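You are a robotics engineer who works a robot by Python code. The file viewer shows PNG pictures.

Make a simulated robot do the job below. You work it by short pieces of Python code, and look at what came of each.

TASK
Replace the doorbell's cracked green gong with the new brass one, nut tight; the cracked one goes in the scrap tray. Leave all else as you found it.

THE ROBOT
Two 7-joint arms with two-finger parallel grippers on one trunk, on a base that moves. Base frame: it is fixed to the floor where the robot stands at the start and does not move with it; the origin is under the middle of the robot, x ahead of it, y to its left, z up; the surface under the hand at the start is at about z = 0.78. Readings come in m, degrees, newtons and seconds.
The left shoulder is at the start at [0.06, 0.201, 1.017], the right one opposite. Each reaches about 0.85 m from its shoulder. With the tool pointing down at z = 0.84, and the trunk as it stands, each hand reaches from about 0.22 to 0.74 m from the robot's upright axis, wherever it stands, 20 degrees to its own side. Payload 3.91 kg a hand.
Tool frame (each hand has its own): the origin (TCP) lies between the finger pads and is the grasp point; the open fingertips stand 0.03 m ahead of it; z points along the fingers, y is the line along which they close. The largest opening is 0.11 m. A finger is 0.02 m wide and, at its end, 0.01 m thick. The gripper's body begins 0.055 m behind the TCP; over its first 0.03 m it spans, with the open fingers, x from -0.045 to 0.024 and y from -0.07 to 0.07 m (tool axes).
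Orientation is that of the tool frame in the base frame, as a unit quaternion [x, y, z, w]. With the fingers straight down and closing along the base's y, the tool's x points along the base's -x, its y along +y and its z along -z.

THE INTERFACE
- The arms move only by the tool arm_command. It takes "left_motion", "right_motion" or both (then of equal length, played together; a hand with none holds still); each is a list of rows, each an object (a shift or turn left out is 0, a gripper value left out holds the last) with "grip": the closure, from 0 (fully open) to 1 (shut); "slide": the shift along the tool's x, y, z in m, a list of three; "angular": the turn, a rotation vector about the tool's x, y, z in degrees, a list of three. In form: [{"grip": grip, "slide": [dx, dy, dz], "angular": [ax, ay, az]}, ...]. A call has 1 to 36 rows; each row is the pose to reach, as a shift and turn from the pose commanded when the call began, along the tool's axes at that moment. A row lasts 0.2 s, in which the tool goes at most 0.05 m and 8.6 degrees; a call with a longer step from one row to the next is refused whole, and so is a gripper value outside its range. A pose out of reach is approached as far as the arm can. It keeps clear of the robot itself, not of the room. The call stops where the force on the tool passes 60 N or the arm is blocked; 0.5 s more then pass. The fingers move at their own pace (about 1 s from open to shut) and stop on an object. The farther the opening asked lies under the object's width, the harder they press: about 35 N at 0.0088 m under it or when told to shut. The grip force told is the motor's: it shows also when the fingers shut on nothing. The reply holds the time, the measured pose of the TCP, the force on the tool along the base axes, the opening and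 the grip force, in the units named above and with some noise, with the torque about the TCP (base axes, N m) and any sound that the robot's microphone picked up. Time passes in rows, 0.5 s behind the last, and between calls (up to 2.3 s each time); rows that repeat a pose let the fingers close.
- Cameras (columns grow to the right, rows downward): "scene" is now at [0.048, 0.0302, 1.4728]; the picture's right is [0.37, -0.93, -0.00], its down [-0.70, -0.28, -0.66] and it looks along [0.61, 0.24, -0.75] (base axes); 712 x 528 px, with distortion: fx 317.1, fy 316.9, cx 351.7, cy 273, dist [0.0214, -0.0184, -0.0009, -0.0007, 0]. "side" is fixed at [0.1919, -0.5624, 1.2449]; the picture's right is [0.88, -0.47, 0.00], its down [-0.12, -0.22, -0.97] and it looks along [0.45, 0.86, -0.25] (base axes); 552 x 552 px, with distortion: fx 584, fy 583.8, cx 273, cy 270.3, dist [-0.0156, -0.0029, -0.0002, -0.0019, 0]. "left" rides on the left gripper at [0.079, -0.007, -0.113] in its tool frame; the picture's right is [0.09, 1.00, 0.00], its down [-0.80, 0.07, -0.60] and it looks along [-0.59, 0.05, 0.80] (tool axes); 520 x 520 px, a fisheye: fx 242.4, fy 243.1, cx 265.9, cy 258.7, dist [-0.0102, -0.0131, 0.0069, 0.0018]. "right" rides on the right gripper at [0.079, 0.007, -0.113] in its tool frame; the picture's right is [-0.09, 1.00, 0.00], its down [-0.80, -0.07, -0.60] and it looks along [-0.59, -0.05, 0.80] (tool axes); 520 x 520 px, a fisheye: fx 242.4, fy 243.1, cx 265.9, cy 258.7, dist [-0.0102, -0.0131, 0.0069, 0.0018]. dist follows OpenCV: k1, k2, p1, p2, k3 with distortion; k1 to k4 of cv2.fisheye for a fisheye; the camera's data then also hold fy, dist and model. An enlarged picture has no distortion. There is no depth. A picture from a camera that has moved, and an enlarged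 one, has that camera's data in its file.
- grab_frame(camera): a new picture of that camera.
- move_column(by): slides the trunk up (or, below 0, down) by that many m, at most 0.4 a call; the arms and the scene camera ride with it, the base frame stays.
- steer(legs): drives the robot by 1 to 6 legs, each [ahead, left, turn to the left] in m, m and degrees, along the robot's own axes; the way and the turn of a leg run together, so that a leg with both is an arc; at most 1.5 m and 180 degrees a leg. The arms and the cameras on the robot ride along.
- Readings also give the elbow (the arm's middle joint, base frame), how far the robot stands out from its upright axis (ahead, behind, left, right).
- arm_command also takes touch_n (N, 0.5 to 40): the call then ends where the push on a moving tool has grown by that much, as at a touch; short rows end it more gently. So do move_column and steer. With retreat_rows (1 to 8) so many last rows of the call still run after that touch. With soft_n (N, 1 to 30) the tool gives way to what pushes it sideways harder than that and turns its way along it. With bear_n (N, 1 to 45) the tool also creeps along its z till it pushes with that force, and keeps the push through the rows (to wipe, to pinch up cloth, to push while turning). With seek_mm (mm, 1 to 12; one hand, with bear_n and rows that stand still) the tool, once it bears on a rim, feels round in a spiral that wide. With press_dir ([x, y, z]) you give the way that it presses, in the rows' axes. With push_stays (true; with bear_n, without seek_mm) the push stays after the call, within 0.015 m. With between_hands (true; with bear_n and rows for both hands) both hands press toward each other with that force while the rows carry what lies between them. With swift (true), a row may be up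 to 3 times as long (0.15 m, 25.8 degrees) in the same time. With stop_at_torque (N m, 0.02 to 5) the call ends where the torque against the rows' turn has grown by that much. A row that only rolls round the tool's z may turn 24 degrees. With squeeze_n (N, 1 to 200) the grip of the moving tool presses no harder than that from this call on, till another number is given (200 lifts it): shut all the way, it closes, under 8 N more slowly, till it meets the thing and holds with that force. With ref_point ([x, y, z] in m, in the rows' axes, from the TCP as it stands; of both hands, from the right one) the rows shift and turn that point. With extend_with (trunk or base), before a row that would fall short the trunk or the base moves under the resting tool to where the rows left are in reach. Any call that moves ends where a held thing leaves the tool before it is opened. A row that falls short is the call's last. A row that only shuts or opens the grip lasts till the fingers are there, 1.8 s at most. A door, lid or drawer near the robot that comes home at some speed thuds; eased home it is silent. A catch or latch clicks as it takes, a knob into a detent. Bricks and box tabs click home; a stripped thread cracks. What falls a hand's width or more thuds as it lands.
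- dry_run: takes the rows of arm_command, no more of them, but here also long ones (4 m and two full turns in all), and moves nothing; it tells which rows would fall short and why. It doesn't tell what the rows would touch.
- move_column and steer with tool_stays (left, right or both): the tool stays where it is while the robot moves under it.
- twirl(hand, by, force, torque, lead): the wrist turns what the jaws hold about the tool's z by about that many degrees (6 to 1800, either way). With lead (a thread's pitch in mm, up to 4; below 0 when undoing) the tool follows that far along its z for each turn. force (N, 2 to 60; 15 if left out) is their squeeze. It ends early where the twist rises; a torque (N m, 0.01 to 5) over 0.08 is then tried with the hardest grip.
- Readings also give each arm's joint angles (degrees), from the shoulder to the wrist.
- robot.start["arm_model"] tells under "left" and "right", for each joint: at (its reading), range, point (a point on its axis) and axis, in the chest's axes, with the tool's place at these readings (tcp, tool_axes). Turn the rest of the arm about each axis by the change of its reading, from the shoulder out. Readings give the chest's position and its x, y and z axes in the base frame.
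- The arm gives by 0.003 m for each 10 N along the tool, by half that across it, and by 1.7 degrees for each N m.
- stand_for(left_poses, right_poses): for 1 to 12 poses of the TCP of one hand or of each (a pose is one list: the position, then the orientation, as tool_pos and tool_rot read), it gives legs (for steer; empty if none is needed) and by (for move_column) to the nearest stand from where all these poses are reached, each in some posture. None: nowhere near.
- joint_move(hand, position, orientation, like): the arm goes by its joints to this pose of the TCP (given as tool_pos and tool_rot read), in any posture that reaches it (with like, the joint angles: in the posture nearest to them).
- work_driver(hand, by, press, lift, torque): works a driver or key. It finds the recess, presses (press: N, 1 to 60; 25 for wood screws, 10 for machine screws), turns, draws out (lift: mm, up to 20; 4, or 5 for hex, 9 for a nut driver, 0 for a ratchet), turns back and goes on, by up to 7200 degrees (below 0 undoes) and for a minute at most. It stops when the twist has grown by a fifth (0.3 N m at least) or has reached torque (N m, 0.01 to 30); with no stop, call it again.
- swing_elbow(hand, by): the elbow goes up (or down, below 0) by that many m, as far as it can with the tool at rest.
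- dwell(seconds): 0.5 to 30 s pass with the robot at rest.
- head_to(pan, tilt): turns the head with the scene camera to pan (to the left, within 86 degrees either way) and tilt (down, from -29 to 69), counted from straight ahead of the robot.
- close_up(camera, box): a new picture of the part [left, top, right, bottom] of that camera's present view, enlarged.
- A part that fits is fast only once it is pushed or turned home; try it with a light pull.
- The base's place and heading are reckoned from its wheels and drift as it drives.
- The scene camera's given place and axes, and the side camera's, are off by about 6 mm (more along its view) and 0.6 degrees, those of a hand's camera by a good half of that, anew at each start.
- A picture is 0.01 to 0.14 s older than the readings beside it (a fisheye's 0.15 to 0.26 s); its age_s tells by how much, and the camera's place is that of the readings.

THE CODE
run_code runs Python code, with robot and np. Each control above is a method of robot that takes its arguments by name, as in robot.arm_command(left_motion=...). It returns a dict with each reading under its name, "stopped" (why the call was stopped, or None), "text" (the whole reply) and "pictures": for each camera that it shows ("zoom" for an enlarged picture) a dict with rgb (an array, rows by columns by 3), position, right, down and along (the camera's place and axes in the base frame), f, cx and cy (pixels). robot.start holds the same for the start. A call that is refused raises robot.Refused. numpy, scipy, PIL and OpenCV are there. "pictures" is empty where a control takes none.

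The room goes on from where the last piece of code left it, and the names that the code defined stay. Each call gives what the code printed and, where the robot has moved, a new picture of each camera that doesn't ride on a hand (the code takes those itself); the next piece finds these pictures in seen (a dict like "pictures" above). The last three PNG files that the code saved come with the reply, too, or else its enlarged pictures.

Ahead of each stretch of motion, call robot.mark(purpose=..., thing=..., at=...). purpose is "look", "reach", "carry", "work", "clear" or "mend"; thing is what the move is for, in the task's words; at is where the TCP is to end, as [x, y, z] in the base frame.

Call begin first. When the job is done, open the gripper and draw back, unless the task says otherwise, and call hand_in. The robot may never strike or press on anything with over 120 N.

Request:
begin()

```text
The code runs in /workdir/runs/start0.
time_s: 0.0
left_tool_pos: [0.3752, 0.2411, 1.1721]
left_tool_rot: [0.0, 1.0, 0.0, -0.001]
left_contact_force: [0.0, -0.3, -0.1]
left_wrist_torque: [-0.01, -0.05, -0.04]
left_width: 0.11
left_gripper_force: 0.1
left_joint angles: [-12.1, 2.2, 3.5, 85.0, -19.6, 97.9, 13.7]
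left_elbow: [0.0751, 0.3161, 1.3351]
right_tool_pos: [0.4099, -0.174, 1.0939]
right_tool_rot: [-0.001, 1.0, 0.0, -0.001]
right_contact_force: [-0.6, -0.4, -0.7]
right_wrist_torque: [-0.02, -0.04, -0.01]
right_width: 0.1099
right_gripper_force: 0.0
right_joint angles: [-11.1, 11.4, 9.6, 92.8, -20.7, 83.8, 24.4]
right_elbow: [0.1268, -0.3006, 1.3329]
trunk travel left (down, up): [-0.461, 0.129]
robot x, y, heading: [-0.0032, 0.0032, -0.1]
stands out: [0.459, 0.287, 0.384, 0.375]
chest position: [0.0018, 0.0007, 1.0171]
chest axes: [[1.0, 0.0, -0.0013], [0.0, 1.0, -0.0001], [0.0013, 0.0001, 1.0]]
head pan, tilt: [21.5, 48.9]
at 0 s; pictures: scene, side
```

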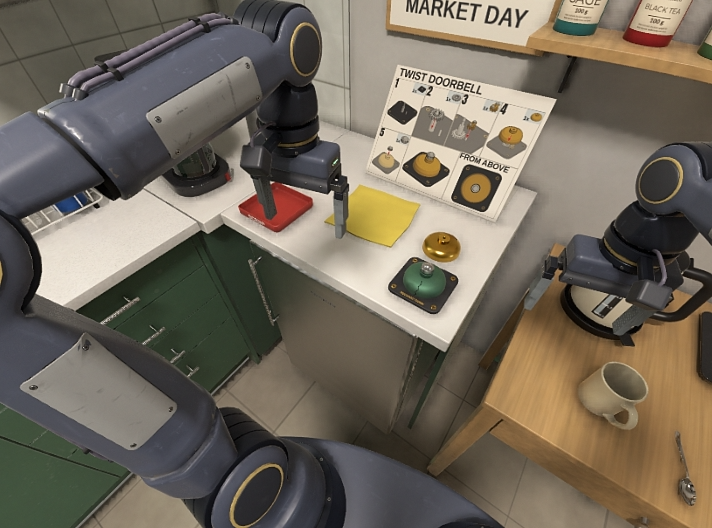

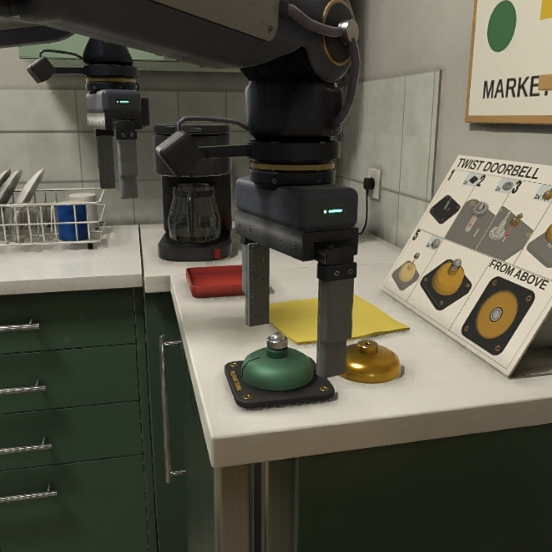

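```python
from PIL import Image
import json
def save(p,name):
    Image.fromarray(p['rgb']).save(name)
print(robot.start.keys())
for k,p in robot.start['pictures'].items():
    print(k,{a:b for a,b in p.items() if a!='rgb'})
z1=robot.close_up(camera='scene',box=[360,55,565,230])['pictures']['zoom']; save(z1,'z1.png')
z2=robot.close_up(camera='scene',box=[380,220,480,320])['pictures']['zoom']; save(z2,'z2.png')
z3=robot.close_up(camera='side',box=[215,290,415,430])['pictures']['zoom']; save(z3,'z3.png')
for p in (z1,z2,z3): print({a:b for a,b in p.items() if a!='rgb'},p['rgb'].shape)
print(robot.start['arm_model'])
```

```text
dict_keys(['stopped', 'text', 'time_s', 'left_tool_pos', 'left_tool_rot', 'left_contact_force', 'left_wrist_torque', 'left_width', 'left_gripper_force', 'left_joint angles', 'left_elbow', 'right_tool_pos', 'right_tool_rot', 'right_contact_force', 'right_wrist_torque', 'right_width', 'right_gripper_force', 'right_joint angles', 'right_elbow', 'trunk travel left (down, up)', 'robot x, y, heading', 'stands out', 'chest position', 'chest axes', 'head pan, tilt', 'pictures', 'arm_model'])
scene {'position': array([0.048 , 0.0302, 1.4728]), 'right': array([ 3.661e-01, -9.306e-01, -3.000e-04]), 'down': array([-0.702 , -0.2759, -0.6566]), 'along': array([ 0.6109,  0.2406, -0.7542]), 'f': 317.1, 'cx': 351.7, 'cy': 273.0, 'fy': 316.9, 'dist': array([ 0.0214, -0.0184, -0.0009, -0.0007,  0.    ]), 'model': 'radial', 'age_s': 0.047}
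right {'position': array([ 0.3315, -0.1686,  1.2067]), 'right': array([8.850e-02, 9.961e-01, 9.000e-04]), 'down': array([ 0.8016, -0.0717,  0.5935]), 'along': array([ 0.5913, -0.0518, -0.8048]), 'f': 242.4, 'cx': 265.9, 'cy': 258.7, 'fy': 243.1, 'dist': array([-0.0102, -0.0131,  0.0069,  0.0018]), 'model': 'fisheye', 'age_s': 0.238}
left {'position': array([0.2971, 0.2354, 1.2858]), 'right': array([-8.800e-02,  9.961e-01, -5.000e-04]), 'down': array([0.8024, 0.0713, 0.5926]), 'along': array([ 0.5903,  0.0517, -0.8055]), 'f': 242.4, 'cx': 265.9, 'cy': 258.7, 'fy': 243.1, 'dist': array([-0.0102, -0.0131,  0.0069,  0.0018]), 'model': 'fisheye', 'age_s': 0.212}
side {'position': array([ 0.1919, -0.5624,  1.2449]), 'right': array([ 0.8841, -0.4674,  0.    ]), 'down': array([-0.1177, -0.2225, -0.9678]), 'along': array([ 0.4523,  0.8556, -0.2517]), 'f': 584.0, 'cx': 273.0, 'cy': 270.3, 'fy': 583.8, 'dist': array([-0.0156, -0.0029, -0.0002, -0.0019,  0.    ]), 'model': 'radial', 'age_s': 0.043}
{'position': array([0.048 , 0.0302, 1.4728]), 'right': array([ 3.661e-01, -9.306e-01, -3.000e-04]), 'down': array([-0.702 , -0.2759, -0.6566]), 'along': array([ 0.6109,  0.2406, -0.7542]), 'f': 957.2, 'cx': 22.6, 'cy': 654.7, 'age_s': 0.047} (526, 712, 3)
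{'position': array([0.048 , 0.0302, 1.4728]), 'right': array([ 3.661e-01, -9.306e-01, -3.000e-04]), 'down': array([-0.702 , -0.2759, -0.6566]), 'along': array([ 0.6109,  0.2406, -0.7542]), 'f': 1668.1, 'cx': -55.0, 'cy': 278.4, 'age_s': 0.047} (526, 712, 3)
{'position': array([ 0.1919, -0.5624,  1.2449]), 'right': array([ 0.8841, -0.4674,  0.    ]), 'down': array([-0.1177, -0.2225, -0.9678]), 'along': array([ 0.4523,  0.8556, -0.2517]), 'f': 1607.7, 'cx': 159.4, 'cy': 28.1, 'age_s': 0.043} (552, 552, 3)
{'left': {'at': [-12.06, 2.21, 3.5, 85.02, -19.62, 97.87, 13.72], 'range': [[-129.0, 129.0], [-84.0, 118.0], [-147.0, 147.0], [2.0, 152.0], [-164.0, 164.0], [-115.0, 115.0], [-172.0, 172.0]], 'point': [[0.0589, 0.1461, -0.1509], [0.0587, 0.2013, 0.0003], [0.0624, 0.2352, 0.0958], [0.071, 0.3145, 0.3186], [0.1671, 0.291, 0.3324], [0.3712, 0.2412, 0.3618], [0.3713, 0.2412, 0.2918]], 'axis': [[-0.0012, 0.3428, 0.9394], [0.2094, 0.9187, -0.3349], [-0.0365, -0.3349, -0.9415], [0.2686, 0.9042, -0.3321], [-0.9621, 0.235, -0.1384], [0.2372, 0.9715, 0.0006], [-0.0016, -0.0002, 1.0]], 'slides': [False, False, False, False, False, False, False], 'tcp': [0.3715, 0.2412, 0.1568], 'tool_axes': [[-1.0, 0.0001, -0.0016], [0.0001, 1.0, 0.0002], [0.0016, 0.0002, -1.0]]}, 'right': {'at': [-11.13, 11.4, 9.58, 92.79, -20.73, 83.76, 24.36], 'range': [[-129.0, 129.0], [-84.0, 118.0], [-147.0, 147.0], [2.0, 152.0], [-164.0, 164.0], [-115.0, 115.0], [-172.0, 172.0]], 'point': [[0.0589, -0.1463, -0.1509], [0.0587, -0.2015, 0.0003], [0.0782, -0.232, 0.095], [0.1238, -0.3031, 0.316], [0.2143, -0.2622, 0.3053], [0.4065, -0.1753, 0.2826], [0.4066, -0.1753, 0.2126]], 'axis': [[0.0012, 0.343, -0.9393], [-0.1934, 0.9217, 0.3363], [0.1927, -0.3004, 0.9341], [-0.3509, 0.8679, 0.3515], [0.9059, 0.4097, -0.1072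], [-0.4121, 0.9112, -0.0005], [0.0016, 0.0002, -1.0]], 'slides': [False, False, False, False, False, False, False], 'tcp': [0.4068, -0.1752, 0.0776], 'tool_axes': [[-1.0, 0.0004, -0.0016], [0.0004, 1.0, 0.0002], [0.0016, 0.0002, -1.0]]}}
at 0 s; pictures: z1.png, z2.png, z3.png
```

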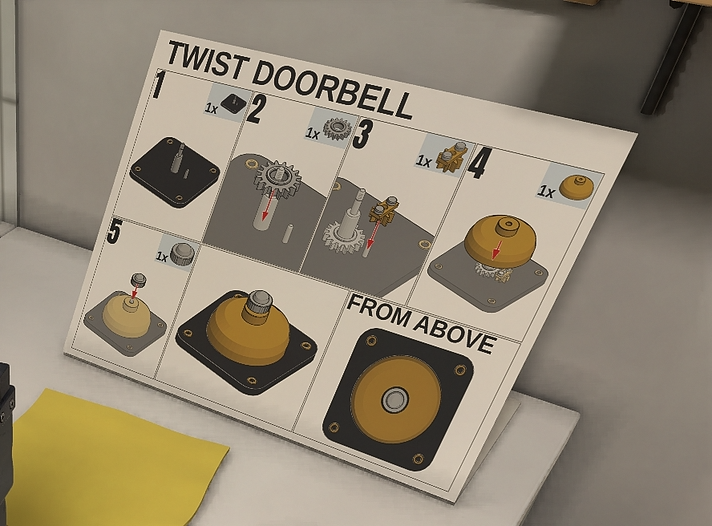

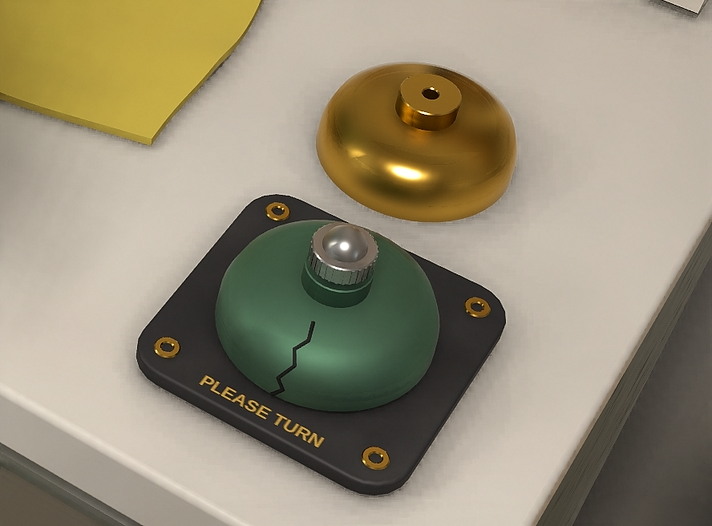

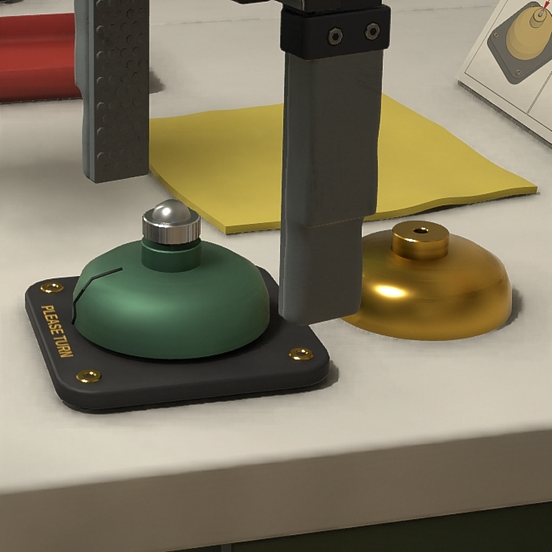

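```python
a=robot.close_up(camera='scene',box=[405,80,510,160])['pictures']['zoom']; save(a,'a.png')
L=robot.grab_frame(camera='left')['pictures']['left'];R=robot.grab_frame(camera='right')['pictures']['right']
Image.fromarray(np.hstack([L['rgb'],R['rgb']])).save('b.png')
c=robot.close_up(camera='scene',box=[220,165,430,260])['pictures']['zoom']; save(c,'c.png')
```

```text
at 0 s; pictures: a.png, b.png, c.png
```

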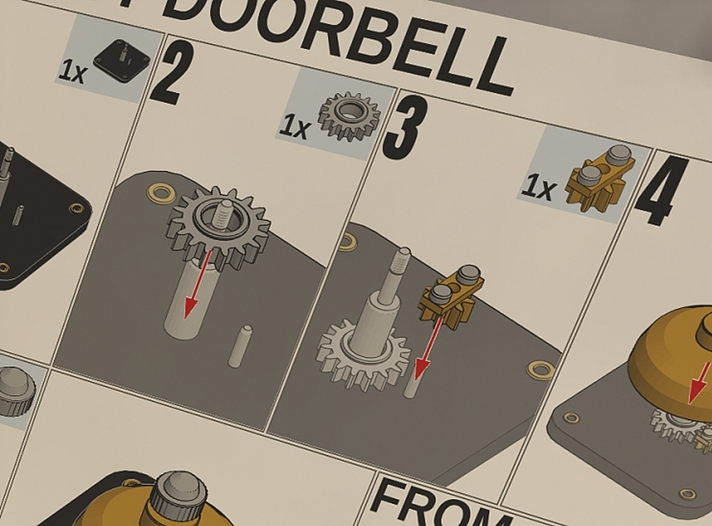

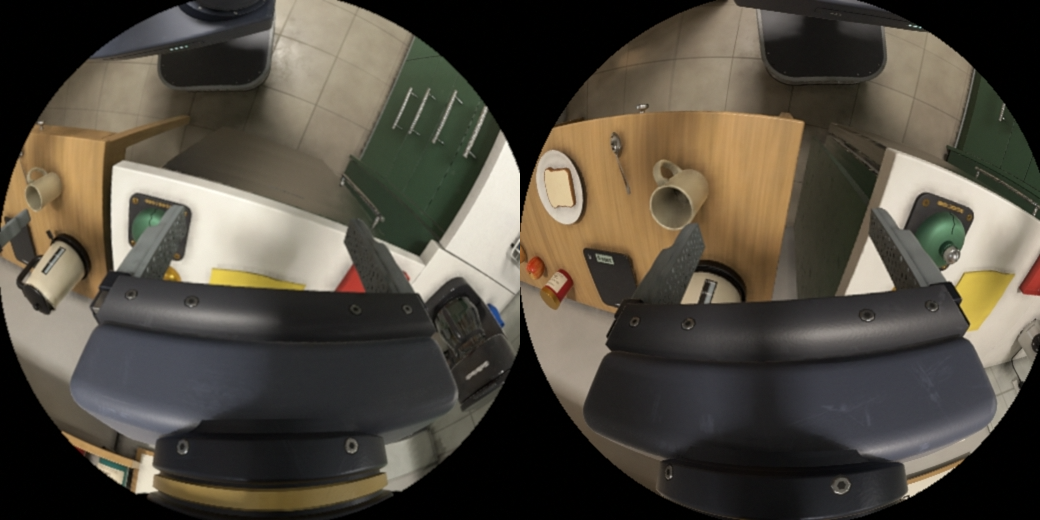

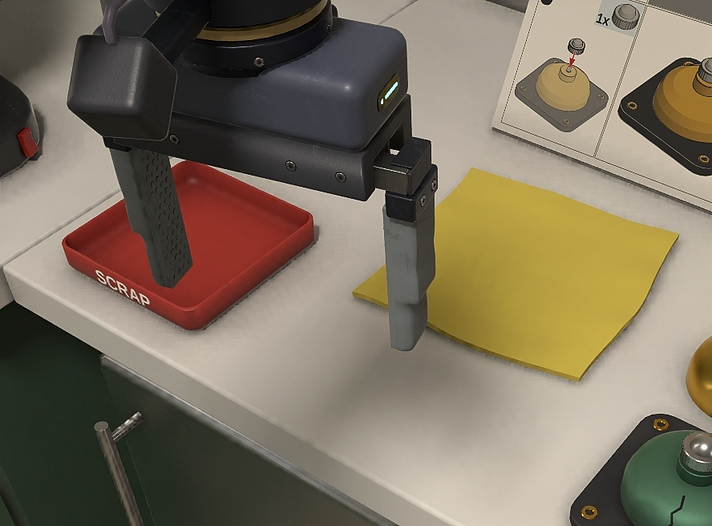

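```python
import cv2
from scipy.spatial.transform import Rotation as Rot
def ray(p,u,v):
    if p.get('model')=='fisheye':
        K=np.array([[p['f'],0,p['cx']],[0,p['fy'],p['cy']],[0,0,1]])
        x,y=cv2.fisheye.undistortPoints(np.array([[[u,v]]],float),K,np.array(p['dist'],float))[0,0]
    elif p.get('model')=='radial':
        K=np.array([[p['f'],0,p['cx']],[0,p['fy'],p['cy']],[0,0,1]])
        x,y=cv2.undistortPoints(np.array([[[u,v]]],float),K,np.array(p['dist'],float))[0,0]
    else:
        x,y=(u-p['cx'])/p['f'],(v-p['cy'])/p['f']
    d=x*p['right']+y*p['down']+p['along']
    return np.array(p['position']),d/np.linalg.norm(d)
def tri(*rs):
    A=np.zeros((3,3));b=np.zeros(3)
    for o,d in rs:
        M=np.eye(3)-np.outer(d,d);A+=M;b+=M@o
    x=np.linalg.solve(A,b)
    return x,[float(np.linalg.norm(np.cross(x-o,d))) for o,d in rs]
def onz(r,z):
    o,d=r;return o+d*(z-o[2])/d[2]
def proj(p,X):
    X=np.atleast_2d(X)-p['position']
    c=np.stack([X@p['right'],X@p['down'],X@p['along']],1)
    if p.get('model')=='fisheye':
        K=np.array([[p['f'],0,p['cx']],[0,p['fy'],p['cy']],[0,0,1]])
        return cv2.fisheye.projectPoints(c[None],np.zeros(3),np.zeros(3),K,np.array(p['dist'],float))[0][0]
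    if p.get('model')=='radial':
        K=np.array([[p['f'],0,p['cx']],[0,p['fy'],p['cy']],[0,0,1]])
        return cv2.projectPoints(c,np.zeros(3),np.zeros(3),K,np.array(p['dist'],float))[0][:,0]
    return np.stack([c[:,0]/c[:,2]*p['f']+p['cx'],c[:,1]/c[:,2]*p['f']+p['cy']],1)
np.set_printoptions(precision=4,suppress=True)
for n,a_,b_ in [('brass hole',(430,94),(421,230)),('eyePLEASE',(167,347),(51,287)),('eyeTURN',(375,458),(88,376)),('eyeback',(477,308),(301,353)),('dome c',(345,246),(171,216))]:
    print(n,*tri(ray(z2,*a_),ray(z3,*b_)))
s1=robot.close_up(camera='side',box=[230,315,322,407])['pictures']['zoom']; save(s1,'s1.png')
s2=robot.close_up(camera='side',box=[325,315,417,407])['pictures']['zoom']; save(s2,'s2.png')
s3=robot.close_up(camera='side',box=[165,230,285,330])['pictures']['zoom']; save(s3,'s3.png')
for p in (s1,s2,s3): print({a:b for a,b in p.items() if a!='rgb'},p['rgb'].shape)
```

```text
brass hole [0.6524 0.0309 0.9518] [0.002118080532966192, 0.0021180805329661947]
eyePLEASE [0.4859 0.1037 0.9272] [0.0019962265172753357, 0.0019962265172754207]
eyeTURN [0.462  0.0111 0.9268] [0.002148234339846668, 0.0021482343398467755]
eyeback [ 0.555  -0.0131  0.9269] [0.0020294434558976713, 0.002029443455897582]
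dome c [0.5208 0.0455 0.9778] [0.0019873108667716848, 0.0019873108667715213]
{'position': array([ 0.1919, -0.5624,  1.2449]), 'right': array([ 0.8841, -0.4674,  0.    ]), 'down': array([-0.1177, -0.2225, -0.9678]), 'along': array([ 0.4523,  0.8556, -0.2517]), 'f': 3495.3, 'cx': 257.4, 'cy': -267.8, 'age_s': 0.043} (552, 552, 3)
{'position': array([ 0.1919, -0.5624,  1.2449]), 'right': array([ 0.8841, -0.4674,  0.    ]), 'down': array([-0.1177, -0.2225, -0.9678]), 'along': array([ 0.4523,  0.8556, -0.2517]), 'f': 3482.7, 'cx': -310.3, 'cy': -266.4, 'age_s': 0.043} (552, 552, 3)
{'position': array([ 0.1919, -0.5624,  1.2449]), 'right': array([ 0.8841, -0.4674,  0.    ]), 'down': array([-0.1177, -0.2225, -0.9678]), 'along': array([ 0.4523,  0.8556, -0.2517]), 'f': 2686.6, 'cx': 496.5, 'cy': 231.3, 'age_s': 0.043} (552, 552, 3)
at 0 s; pictures: s1.png, s2.png, s3.png
```

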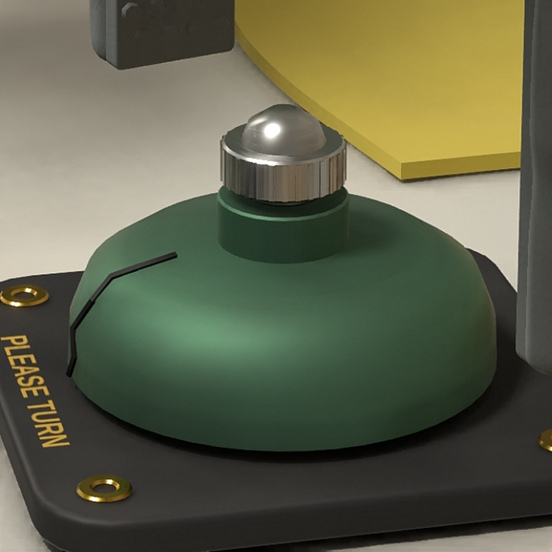

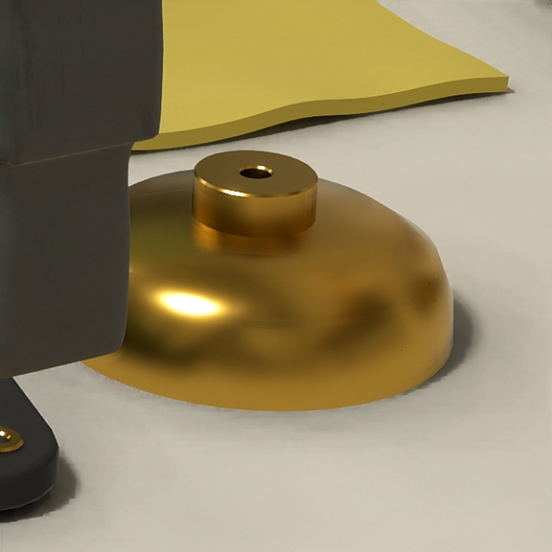

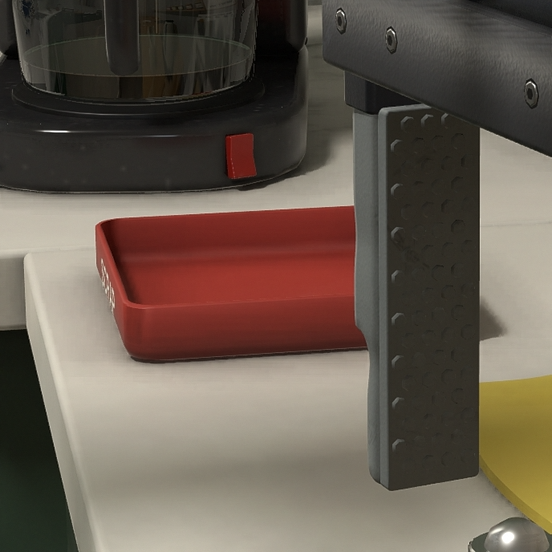

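```python
S=robot.start
sc,sd=S['pictures']['scene'],S['pictures']['side']
def pose(r,h): return np.array(r[h+'_tool_pos']),Rot.from_quat(r[h+'_tool_rot'])
def tipcorners(r,h):
    p,R_=pose(r,h);w=r[h+'_width']/2;out={}
    for sy in(1,-1):
        for sx in(1,-1):
            for o,nm in((0,'i'),(0.01,'o')):
                out[(sy,sx,nm)]=p+R_.apply([sx*0.01,sy*(w+o),0.03])
    return out
def zoom_at(cam,base,X,half):
    u,v=proj(base,X)[0]
    H,W=base['rgb'].shape[:2]
    hw=half*W/H
    u=min(max(u,hw),W-hw);v=min(max(v,half),H-half)
    return robot.close_up(camera=cam,box=[int(round(u-hw)),int(round(v-half)),int(round(u+hw)),int(round(v+half))])['pictures']['zoom']
def draw(p,pts,col=(255,0,0)):
    im=np.ascontiguousarray(p['rgb'].copy())
    for u,v in proj(p,np.array(pts)):
        if abs(u)<5000 and abs(v)<5000: cv2.circle(im,(int(round(u*16)),int(round(v*16))),32,col,-1,cv2.LINE_AA,4)
    return im
cal={}
ims=[]
tcR=tipcorners(S,'right');tcL=tipcorners(S,'left')
for nm,X in (('R+',tcR[(1,1,'i')]),('R-',tcR[(-1,1,'i')]),('L',(tcL[(1,1,'i')]+tcL[(-1,-1,'i')])/2)):
    p=zoom_at('side',sd,X,46);cal['side'+nm]=p
    ims.append(draw(p,list(tcR.values())+list(tcL.values())))
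Image.fromarray(np.hstack(ims)).save('a.png')
ims=[]
for nm,X in (('R+',tcR[(1,1,'i')]),('R-',tcR[(-1,1,'i')]),('L+',tcL[(1,1,'i')]),('L-',tcL[(-1,1,'i')])):
    p=zoom_at('scene',sc,X,44);cal['scene'+nm]=p
    ims.append(draw(p,list(tcR.values())+list(tcL.values())))
Image.fromarray(np.hstack(ims[:2])).save('b.png');Image.fromarray(np.hstack(ims[2:])).save('c.png')
print(tri(ray(c,190,312),ray(s3,135,305)),tri(ray(c,64,240),ray(s3,100,222)))
for q in[(190,314),(62,240),(190,158),(318,213)]: print(onz(ray(c,*q),0.938))
```

```text
(array([0.5527, 0.4348, 0.9408]), [2.2421851988327596e-05, 2.2421851988231627e-05]) (array([0.5882, 0.5712, 0.942 ]), [0.002027996949815941, 0.002027996949816011])
[0.5534 0.4358 0.938 ]
[0.5946 0.5781 0.938 ]
[0.7345 0.5417 0.938 ]
[0.7028 0.4019 0.938 ]
at 0 s; pictures: a.png, b.png, c.png
```

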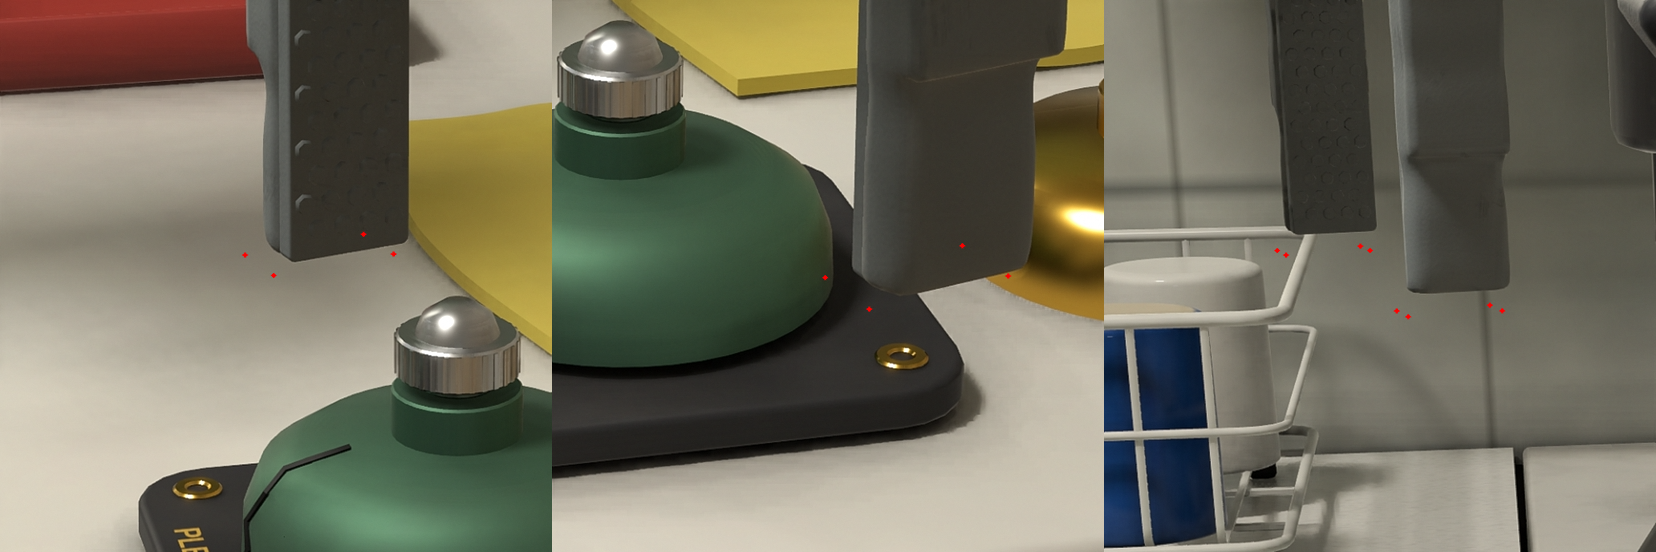

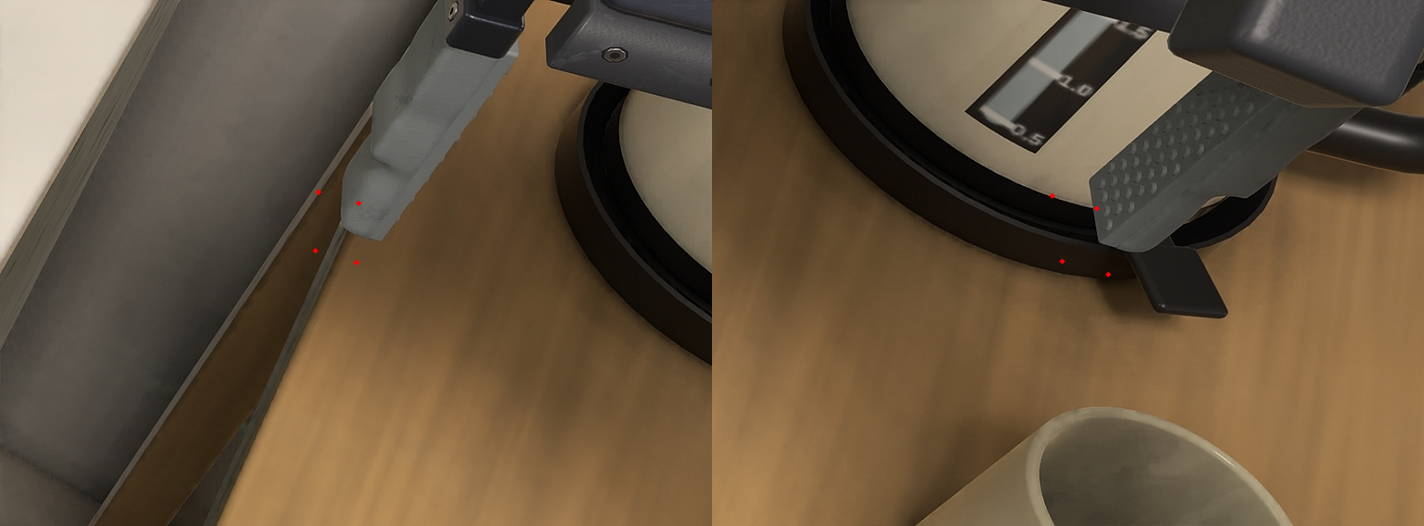

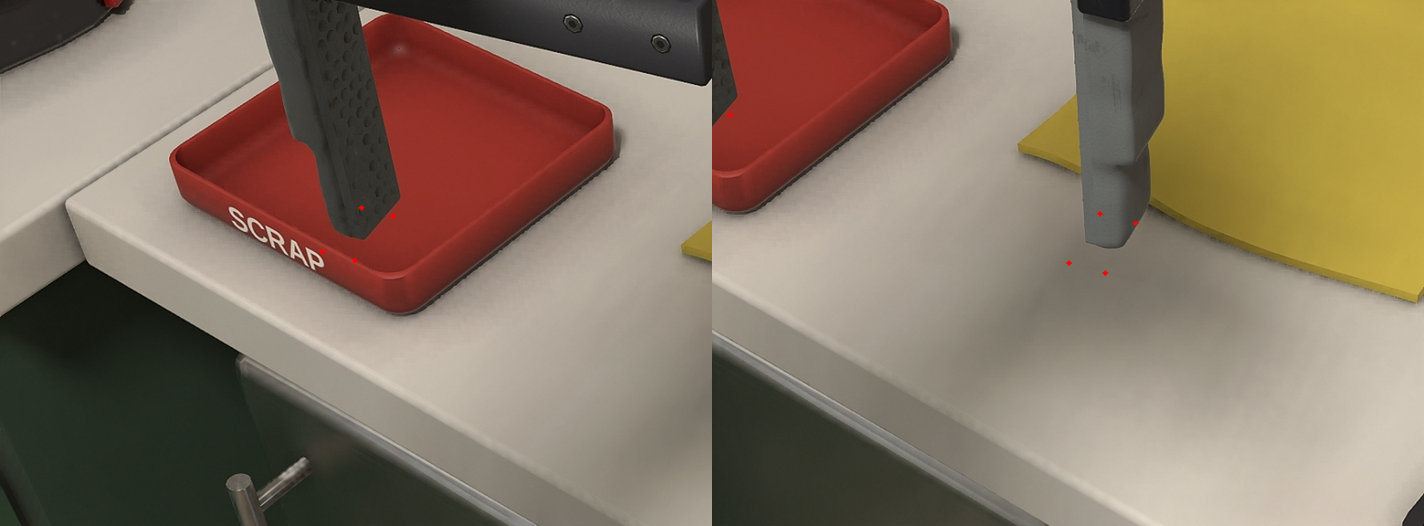

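```python
from scipy.optimize import least_squares
def corr(p,x):
    q=dict(p);R_=Rot.from_rotvec(x[3:6])
    q['position']=np.array(p['position'])+x[:3]
    for k in('right','down','along'): q[k]=R_.apply(np.array(p[k]))
    return q
obs=[('side',cal['sideR+'],tcR[(1,1,'i')],(292,262)),('side',cal['sideR+'],tcR[(1,-1,'i')],(409,242)),
('side',cal['sideR-'],tcR[(-1,1,'i')],(301,267)),('side',cal['sideR-'],tcR[(-1,-1,'o')],(480,265)),
('side',cal['sideL'],tcL[(1,1,'i')],(188,234)),('side',cal['sideL'],tcL[(1,-1,'i')],(273,230)),('side',cal['sideL'],tcL[(-1,-1,'o')],(407,288)),
('scene',cal['sceneR+'],tcR[(1,1,'i')],(381,241)),('scene',cal['sceneR-'],tcR[(-1,1,'i')],(387,243)),('scene',cal['sceneR-'],tcR[(-1,-1,'i')],(377,179)),
('scene',cal['sceneL+'],tcL[(1,1,'i')],(363,240)),('scene',cal['sceneL+'],tcL[(1,-1,'i')],(401,197)),('scene',cal['sceneL-'],tcL[(-1,1,'i')],(374,242))]
ties=[('brass hole',z2,(430,94),s2,(255.5,172.5)),('eyePLEASE',z2,(167,347),s1,(23,295)),('eyeTURN',z2,(375,458),s1,(104,488)),('eyeback',z2,(477,308),z3,(301,353)),('nut top c',z2,(345,246),s1,(283.5,142))]
def res(x):
    r=[]
    for cam,p,X,uv in obs:
        q=corr(p,x[:6] if cam=='scene' else x[6:])
        d=np.linalg.norm(X-q['position'])
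        r+=list((proj(q,X)[0]-uv)/p['f']*d/0.0005)
    for n,pa,ua,pb,ub in ties:
        (o1,d1),(o2,d2)=ray(corr(pa,x[:6]),*ua),ray(corr(pb,x[6:]),*ub)
        nn=np.cross(d1,d2);nn/=np.linalg.norm(nn);r.append((o1-o2)@nn/0.0006)
    for k in(0,6): r+=list(x[k:k+3]/0.005)+list(x[k+3:k+6]/np.radians(0.45))
    return np.array(r)
sol=least_squares(res,np.zeros(12));CX={'scene':sol.x[:6],'side':sol.x[6:]}
print(sol.x,sol.fun)
for n,pa,ua,pb,ub in ties: print(n,*tri(ray(corr(pa,CX['scene']),*ua),ray(corr(pb,CX['side']),*ub)))
cc=corr(cal['sceneL+'],CX['scene'])
print(tri(ray(cc,399,279),ray(corr(s3,CX['side']),133,306)))
tr=[onz(ray(cc,*q),0.936) for q in[(399,284),(163,157),(391,8),(619,110)]];print(np.array(tr),np.mean(tr,0))
def down(yaw): return Rot.from_euler('z',yaw,degrees=True)*Rot.from_quat([0,1,0,0])
def P(x,y,z,yaw): return [x,y,z]+list(down(yaw).as_quat())
print(robot.stand_for(left_poses=[P(.52,.047,.985,0),P(.52,.047,1.06,0),P(.65,.033,.967,0),P(.65,.033,1.06,0),P(.64,.49,.97,0),P(.64,.49,1.04,0)],right_poses=[P(.52,.047,.995,30),P(.52,.047,1.06,30)])['text'])
```

```text
[ 0.0002  0.0014 -0.0057  0.0038  0.0051  0.0017 -0.0008  0.0052 -0.0016
 -0.0046 -0.0008  0.0003] [-0.4224 -0.2092  0.6463 -0.6021 -0.8407  0.0608  0.5872  0.2718  0.1269
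 -0.0874 -0.1845 -0.2401 -0.1298  0.9058  1.9049  1.6179 -0.308   0.099
 -0.8538 -1.1898  0.5739  0.1694  0.8729 -0.649  -2.1506 -0.0806 -0.1834
  0.4098  0.288  -0.6738  0.3986  0.0401  0.2811 -1.1302  0.4841  0.6488
  0.2151 -0.1528  1.0402 -0.3157 -0.5893 -0.0959  0.0379]
brass hole [0.6499 0.035  0.9459] [5.502291321275851e-05, 5.502291321283364e-05]
eyePLEASE [0.4841 0.1078 0.9215] [0.00012292875915832937, 0.00012292875915858247]
eyeTURN [0.4602 0.0153 0.9214] [8.639083478284916e-05, 8.639083478280308e-05]
eyeback [ 0.5529 -0.0088  0.9214] [0.00020212501155304787, 0.00020212501155291487]
nut top c [0.5188 0.0494 0.9721] [0.00011958278986121957, 0.00011958278986104144]
(array([0.5506, 0.4377, 0.9349]), [2.5220058210150193e-05, 2.5220058210202947e-05])
[[0.5467 0.4352 0.936 ]
 [0.5839 0.5795 0.936 ]
 [0.725  0.544  0.936 ]
 [0.6903 0.4021 0.936 ]] [0.6364 0.4902 0.936 ]
legs: [[0.075, 0.075, 0.0], [0.0, 0.0, -15.0]]
by: 0.1
at 0 s; pictures: scene, side
```

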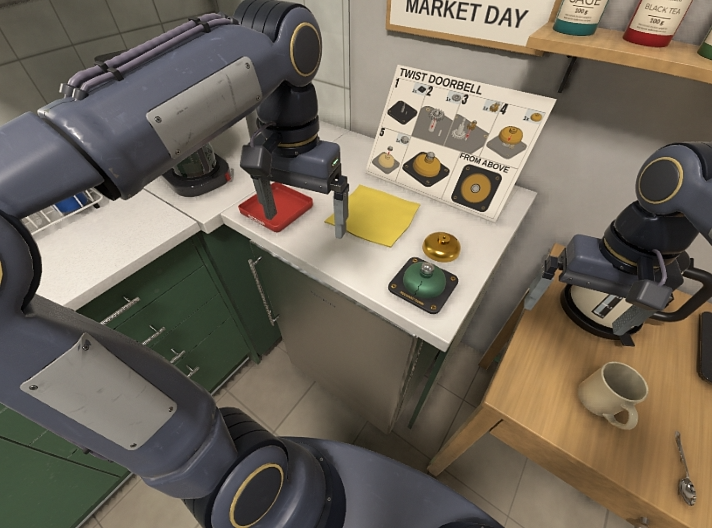

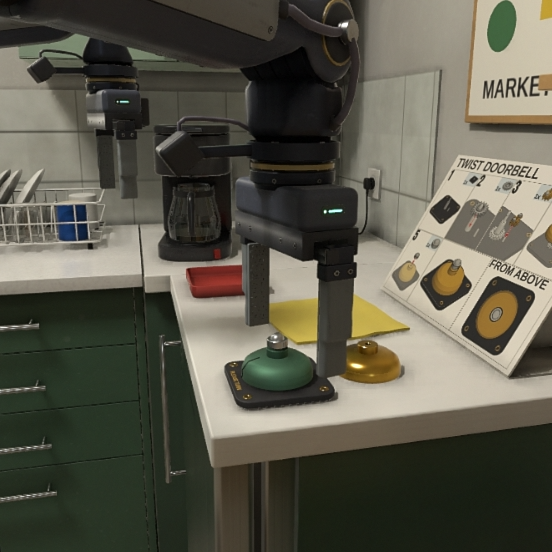

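```python
scc=corr(sc,CX['scene']);sdc=corr(sd,CX['side'])
for n,q,z in[('table leg',(432,474),0),('table corner',(484,401),0.78),('table far',(556,246),0.78),('cab floor r',(392,432),0.0),('cab floor l',(283,340),0),('counter corner',(446,342),0.91),('counter l',(221,214),0.91),('green floor',(215,400),0),('counter2',(60,305),0.91),('counter2b',(198,221),0.91),('sign l',(365,172),.91),('sign r',(496,222),.91)]:
    print(n,onz(ray(scc,*q),z))
for n,p,q in[('base front',L,(215,88)),('base r',L,(158,75)),('base l',L,(268,80)),('base front',R,(305,82)),('base r',R,(244,70)),('base l',R,(365,65))]:
    print(n,onz(ray(p,*q),0.05),onz(ray(p,*q),0.25))
s1c=corr(s1,CX['side']);s2c=corr(s2,CX['side']);z2c=corr(z2,CX['scene'])
def circ(c,r,n=72):
    t=np.linspace(0,2*np.pi,n,endpoint=False);return np.array(c)+np.stack([r*np.cos(t),r*np.sin(t),0*t],1)
def drawc(p,cs,im=None):
    im=np.ascontiguousarray(p['rgb'].copy()) if im is None else im
    for c_,r in cs:
        for u,v in proj(p,circ(c_,r,48)):
            if abs(u)<3000 and abs(v)<3000: cv2.circle(im,(int(round(u*16)),int(round(v*16))),14,(255,0,0),-1,cv2.LINE_AA,4)
    return im
B=np.array([0.5188,0.0494]);G=np.array([0.6499,0.035])
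cs=[((*B,0.9721),0.0132),((*B,0.9631),0.0132),((*B,0.9595),0.0137),((*B,0.9505),0.0137),((*B,0.9235),0.0455),((*G,0.9459),0.0137),((*G,0.937),0.0137),((*G,0.910),0.0455)]
Image.fromarray(np.hstack([drawc(s1c,cs),drawc(s2c,cs)])).save('a.png');Image.fromarray(drawc(z2c,cs)).save('b.png')
```

```text
table leg [ 0.3665 -0.1735  0.    ]
table corner [ 0.368  -0.1384  0.78  ]
table far [ 0.9275 -0.2889  0.78  ]
cab floor r [0.455  0.0169 0.    ]
cab floor l [0.6696 0.6682 0.    ]
counter corner [ 0.3963 -0.0249  0.91  ]
counter l [0.5643 0.6274 0.91  ]
green floor [0.2907 0.8029 0.    ]
counter2 [0.1841 0.7586 0.91  ]
counter2b [0.5169 0.6667 0.91  ]
sign l [0.9072 0.3289 0.91  ]
sign r [ 0.803 -0.082  0.91 ]
base front [ 0.2156 -0.0174  0.05  ] [0.2288 0.0235 0.25  ]
base r [ 0.1207 -0.3211  0.05  ] [ 0.1493 -0.231   0.25  ]
base l [0.1641 0.2328 0.05  ] [0.1856 0.2332 0.25  ]
base front [0.2273 0.0162 0.05  ] [ 0.2453 -0.0158  0.25  ]
base r [ 0.1488 -0.248   0.05  ] [ 0.1804 -0.2343  0.25  ]
base l [0.1213 0.3092 0.05  ] [0.1577 0.2266 0.25  ]
at 0 s; pictures: a.png, b.png
```

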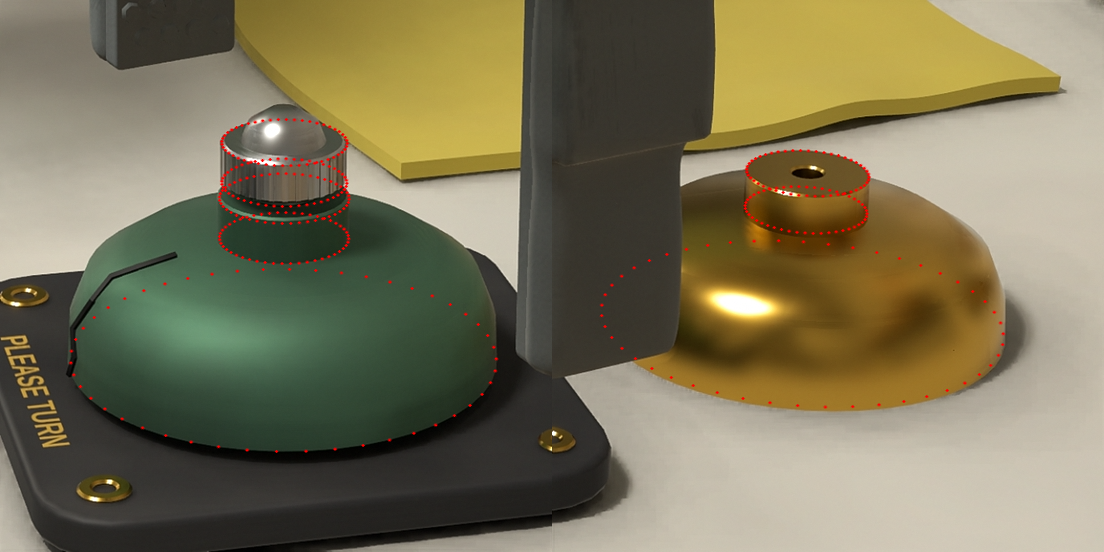

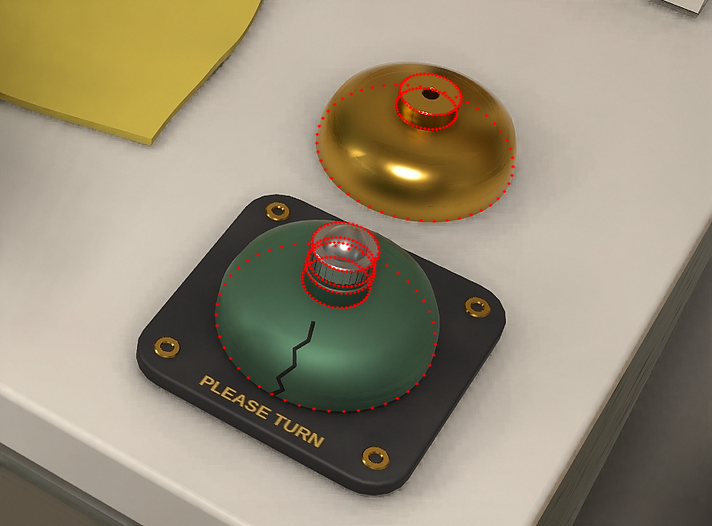

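```python
last={}
def show(r,hs=('left','right')):
    global last
    last=r
    print('t',r.get('time_s'),'stopped:',r['stopped'])
    for h in hs:
        if h+'_tool_pos' in r:
            p,R_=pose(r,h);e=(R_*Rot.from_quat([0,1,0,0]).inv()).as_euler('xyz',degrees=True)
            print(h,p,'rpy',np.round(e,2),'F',r[h+'_contact_force'],'T',r[h+'_wrist_torque'],'w',r[h+'_width'],'g',r[h+'_gripper_force'],'q',r[h+'_joint angles'])
    known=set(S.keys())
    for k in r:
        if k not in known: print(k,':',r[k])
robot.mark(purpose='reach',thing='doorbell nut',at=[0.519,0.049,0.994])
r=robot.steer(legs=[[0.07,0.05,0]]);show(r);print(r['text'])
```

```text
t 1.4 stopped: None
left [0.4456 0.2916 1.1731] rpy [-0.    0.23 -0.23] F [-0.5, -0.7, -0.3] T [-0.04, 0.0, 0.0] w 0.11 g 0.1 q [-12.1, 2.3, 3.5, 85.0, -19.6, 97.9, 13.7]
right [ 0.4785 -0.1238  1.0928] rpy [ 0.11  0.11 -0.23] F [0.4, 0.0, -0.4] T [-0.01, 0.01, -0.01] w 0.1099 g 0.0 q [-11.1, 11.5, 9.6, 92.7, -20.7, 83.8, 24.3]
time_s: 1.4
left_tool_pos: [0.4456, 0.2916, 1.1731]
left_tool_rot: [0.002, 1.0, 0.0, -0.002]
left_contact_force: [-0.5, -0.7, -0.3]
left_wrist_torque: [-0.04, 0.0, 0.0]
left_width: 0.11
left_gripper_force: 0.1
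left_joint angles: [-12.1, 2.3, 3.5, 85.0, -19.6, 97.9, 13.7]
left_elbow: [0.1458, 0.3664, 1.3351]
right_tool_pos: [0.4785, -0.1238, 1.0928]
right_tool_rot: [0.002, 1.0, 0.001, -0.001]
right_contact_force: [0.4, 0.0, -0.4]
right_wrist_torque: [-0.01, 0.01, -0.01]
right_width: 0.1099
right_gripper_force: 0.0
right_joint angles: [-11.1, 11.5, 9.6, 92.7, -20.7, 83.8, 24.3]
right_elbow: [0.1952, -0.2504, 1.332]
trunk travel left (down, up): [-0.461, 0.129]
robot x, y, heading: [0.0708, 0.0472, -0.0]
stands out: [0.46, 0.287, 0.385, 0.375]
chest position: [0.0718, 0.0505, 1.0167]
chest axes: [[1.0, -0.0028, -0.0017], [0.0028, 1.0, -0.0003], [0.0017, 0.0003, 1.0]]
head pan, tilt: [21.5, 48.9]
at 1 s; pictures: scene, side
```

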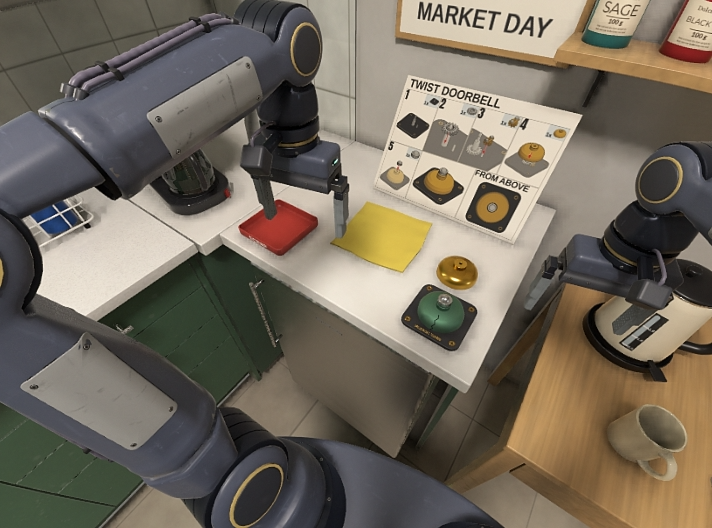

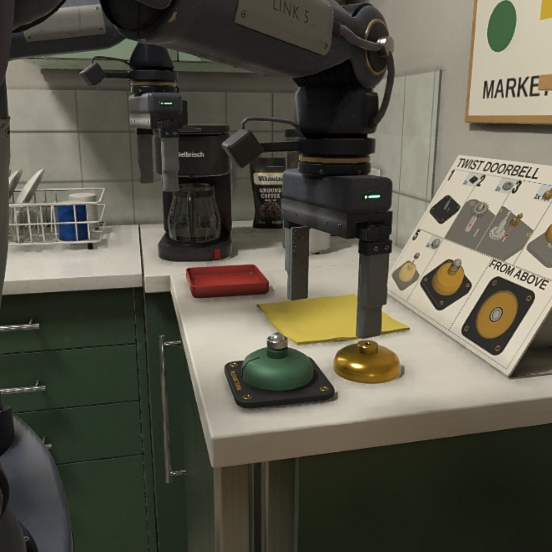

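```python
from scipy.spatial.transform import Slerp
from scipy.interpolate import BSpline
cmd={h:pose(last,h) for h in('left','right')}
def row(p0,R0,p,R_,grip=None):
    d={'slide':[float(v) for v in R0.inv().apply(np.array(p)-p0)],'angular':[float(v) for v in np.degrees((R0.inv()*R_).as_rotvec())]}
    if grip is not None:d['grip']=float(grip)
    return d
def path(h,pts,R1=None,grip=None,n=None,v=0.036,start=None,rs=(0,1)):
    # smooth path whose control polygon is start + pts
    p0,R0=start if start is not None else pose(last,h)
    R1=R0 if R1 is None else R1
    C=np.array([p0]+[np.array(q,float) for q in pts]);k=min(2,len(C)-1)
    t=np.r_[[0]*k,np.linspace(0,1,len(C)-k+1),[1]*k]
    X=BSpline(t,C,k)(np.linspace(0,1,400));s=np.r_[0,np.cumsum(np.linalg.norm(np.diff(X,axis=0),axis=1))]
    ang=np.degrees((R0.inv()*R1).magnitude())/(rs[1]-rs[0])
    if n is None:n=int(max(2,np.ceil(s[-1]*1.5/v),np.ceil(ang*1.5/7.5)))
    sl=Slerp([0,1],Rot.concatenate([R0,R1]));rows=[]
    for i in range(1,n+1):
        u=i/n;u=u*u*(3-2*u)
        p=np.array([np.interp(u*s[-1],s,X[:,j]) for j in range(3)])
        rows.append(row(p0,R0,p,sl(np.clip((u-rs[0])/(rs[1]-rs[0]),0,1)),grip))
    return rows
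def gw(w): return 1-w/0.11
def tips(r,h):
    p,R_=pose(r,h);w=r[h+'_width']/2
    return [p+R_.apply([sx*0.01,sy*w,0.03]) for sy in(1,-1) for sx in(1,-1)]
def views(X,h=None):
    a=zoom_at('side',sdc,X,46);s_=robot.grab_frame(camera='scene')['pictures']['scene'];b=zoom_at('scene',corr(s_,CX['scene']),X,44)
    out=[corr(a,CX['side']),corr(b,CX['scene'])]
    if h:
        f=robot.grab_frame(camera=h)['pictures'][h];out.append(zoom_at(h,f,X,75))
    return out
rows=path('right',[[B[0],B[1],1.07],[B[0],B[1],1.018]],down(30),gw(0.044))
print(len(rows),robot.dry_run(right_motion=rows)['text'])
robot.mark(purpose='reach',thing='doorbell nut',at=[0.519,0.049,0.994])
r=robot.arm_command(right_motion=rows);show(r)
V=views([*B,0.975],'right')
def over(p,cs,pts):
    return drawc(p,cs,draw(p,pts,(0,255,255)))
for p,n in zip(V,'abc'): Image.fromarray(over(p,[cs[0],cs[3],cs[4]],tips(r,'right'))).save(n+'.png')
```

```text
9 every row is in reach
t 4.4 stopped: None
left [0.4453 0.2915 1.1744] rpy [-0.    0.11 -0.23] F [0.7, 0.3, 0.5] T [0.02, 0.01, 0.0] w 0.11 g 0.0 q [-12.1, 2.2, 3.5, 85.0, -19.6, 97.9, 13.7]
right [0.5197 0.0474 1.0174] rpy [-0.13  0.39 30.13] F [0.1, -1.2, -0.2] T [-0.01, 0.01, 0.02] w 0.0438 g 0.0 q [-22.5, 35.9, 16.8, 84.1, -26.5, 76.0, 16.9]
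right joints allow a turn about the tool's z of : [220.0, -210.0]
at 4 s; pictures: scene, side, a.png, b.png, c.png
```

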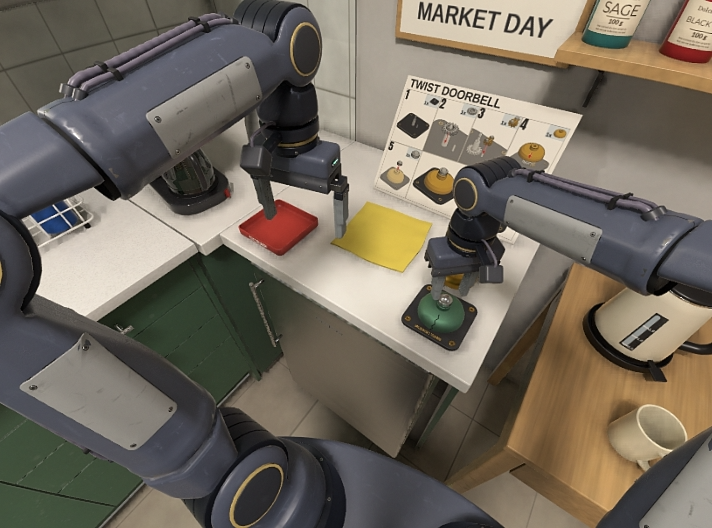

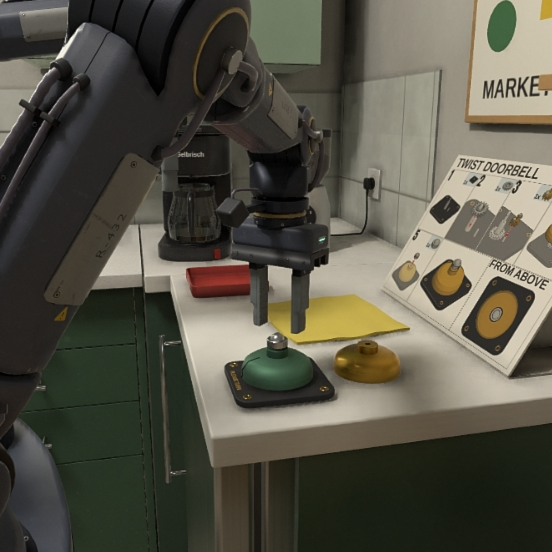

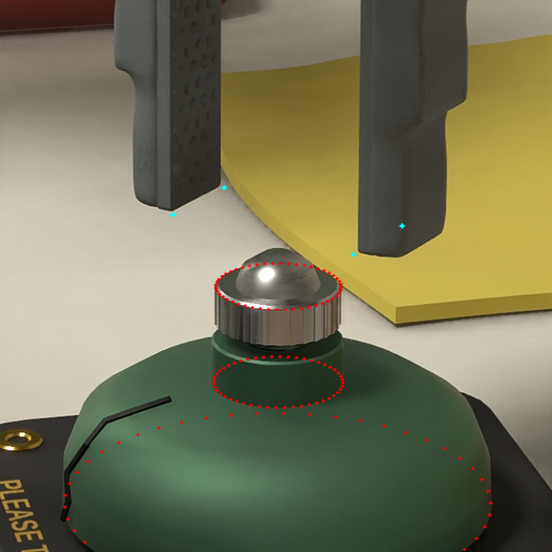

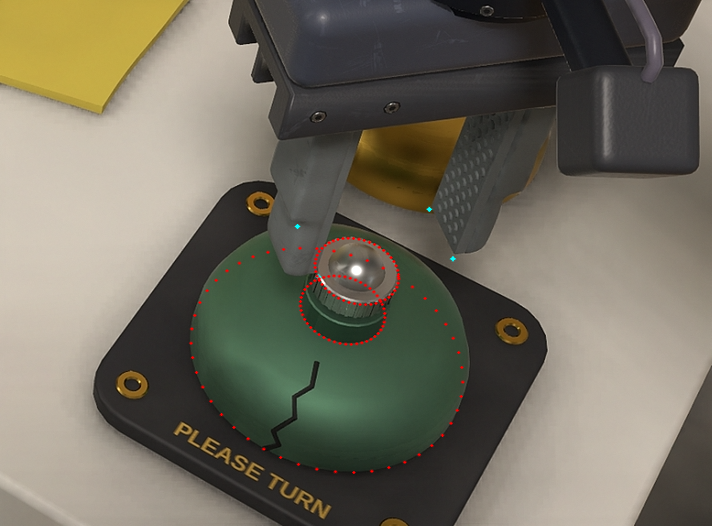

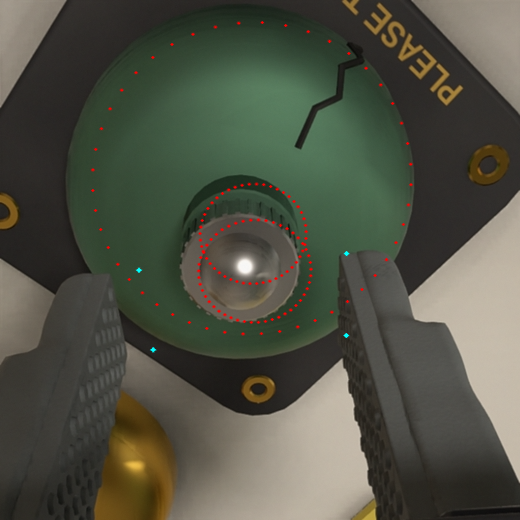

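```python
for i in range(5):
    g=robot.grab_frame(camera='right');print(g['pictures']['right']['position'],g['pictures']['right']['along'],list(g.keys()))
print(g['text'])
d=robot.dry_run(right_motion=[{'slide':[0,0,0.02]}]);print(d)
```

```text
[0.4497 0.0121 1.1315] [ 0.5342  0.2477 -0.8082] ['stopped', 'text', 'taken', 'pictures']
[0.4497 0.0121 1.1315] [ 0.5342  0.2477 -0.8082] ['stopped', 'text', 'taken', 'pictures']
[0.4497 0.0121 1.1315] [ 0.5342  0.2477 -0.8082] ['stopped', 'text', 'taken', 'pictures']
[0.4497 0.0121 1.1315] [ 0.5342  0.2477 -0.8082] ['stopped', 'text', 'taken', 'pictures']
[0.4497 0.0121 1.1315] [ 0.5342  0.2477 -0.8082] ['stopped', 'text', 'taken', 'pictures']
taken
{'stopped': None, 'text': 'every row is in reach', 'every row is in reach': '', 'pictures': {}}
at 4 s; pictures: scene, side
```

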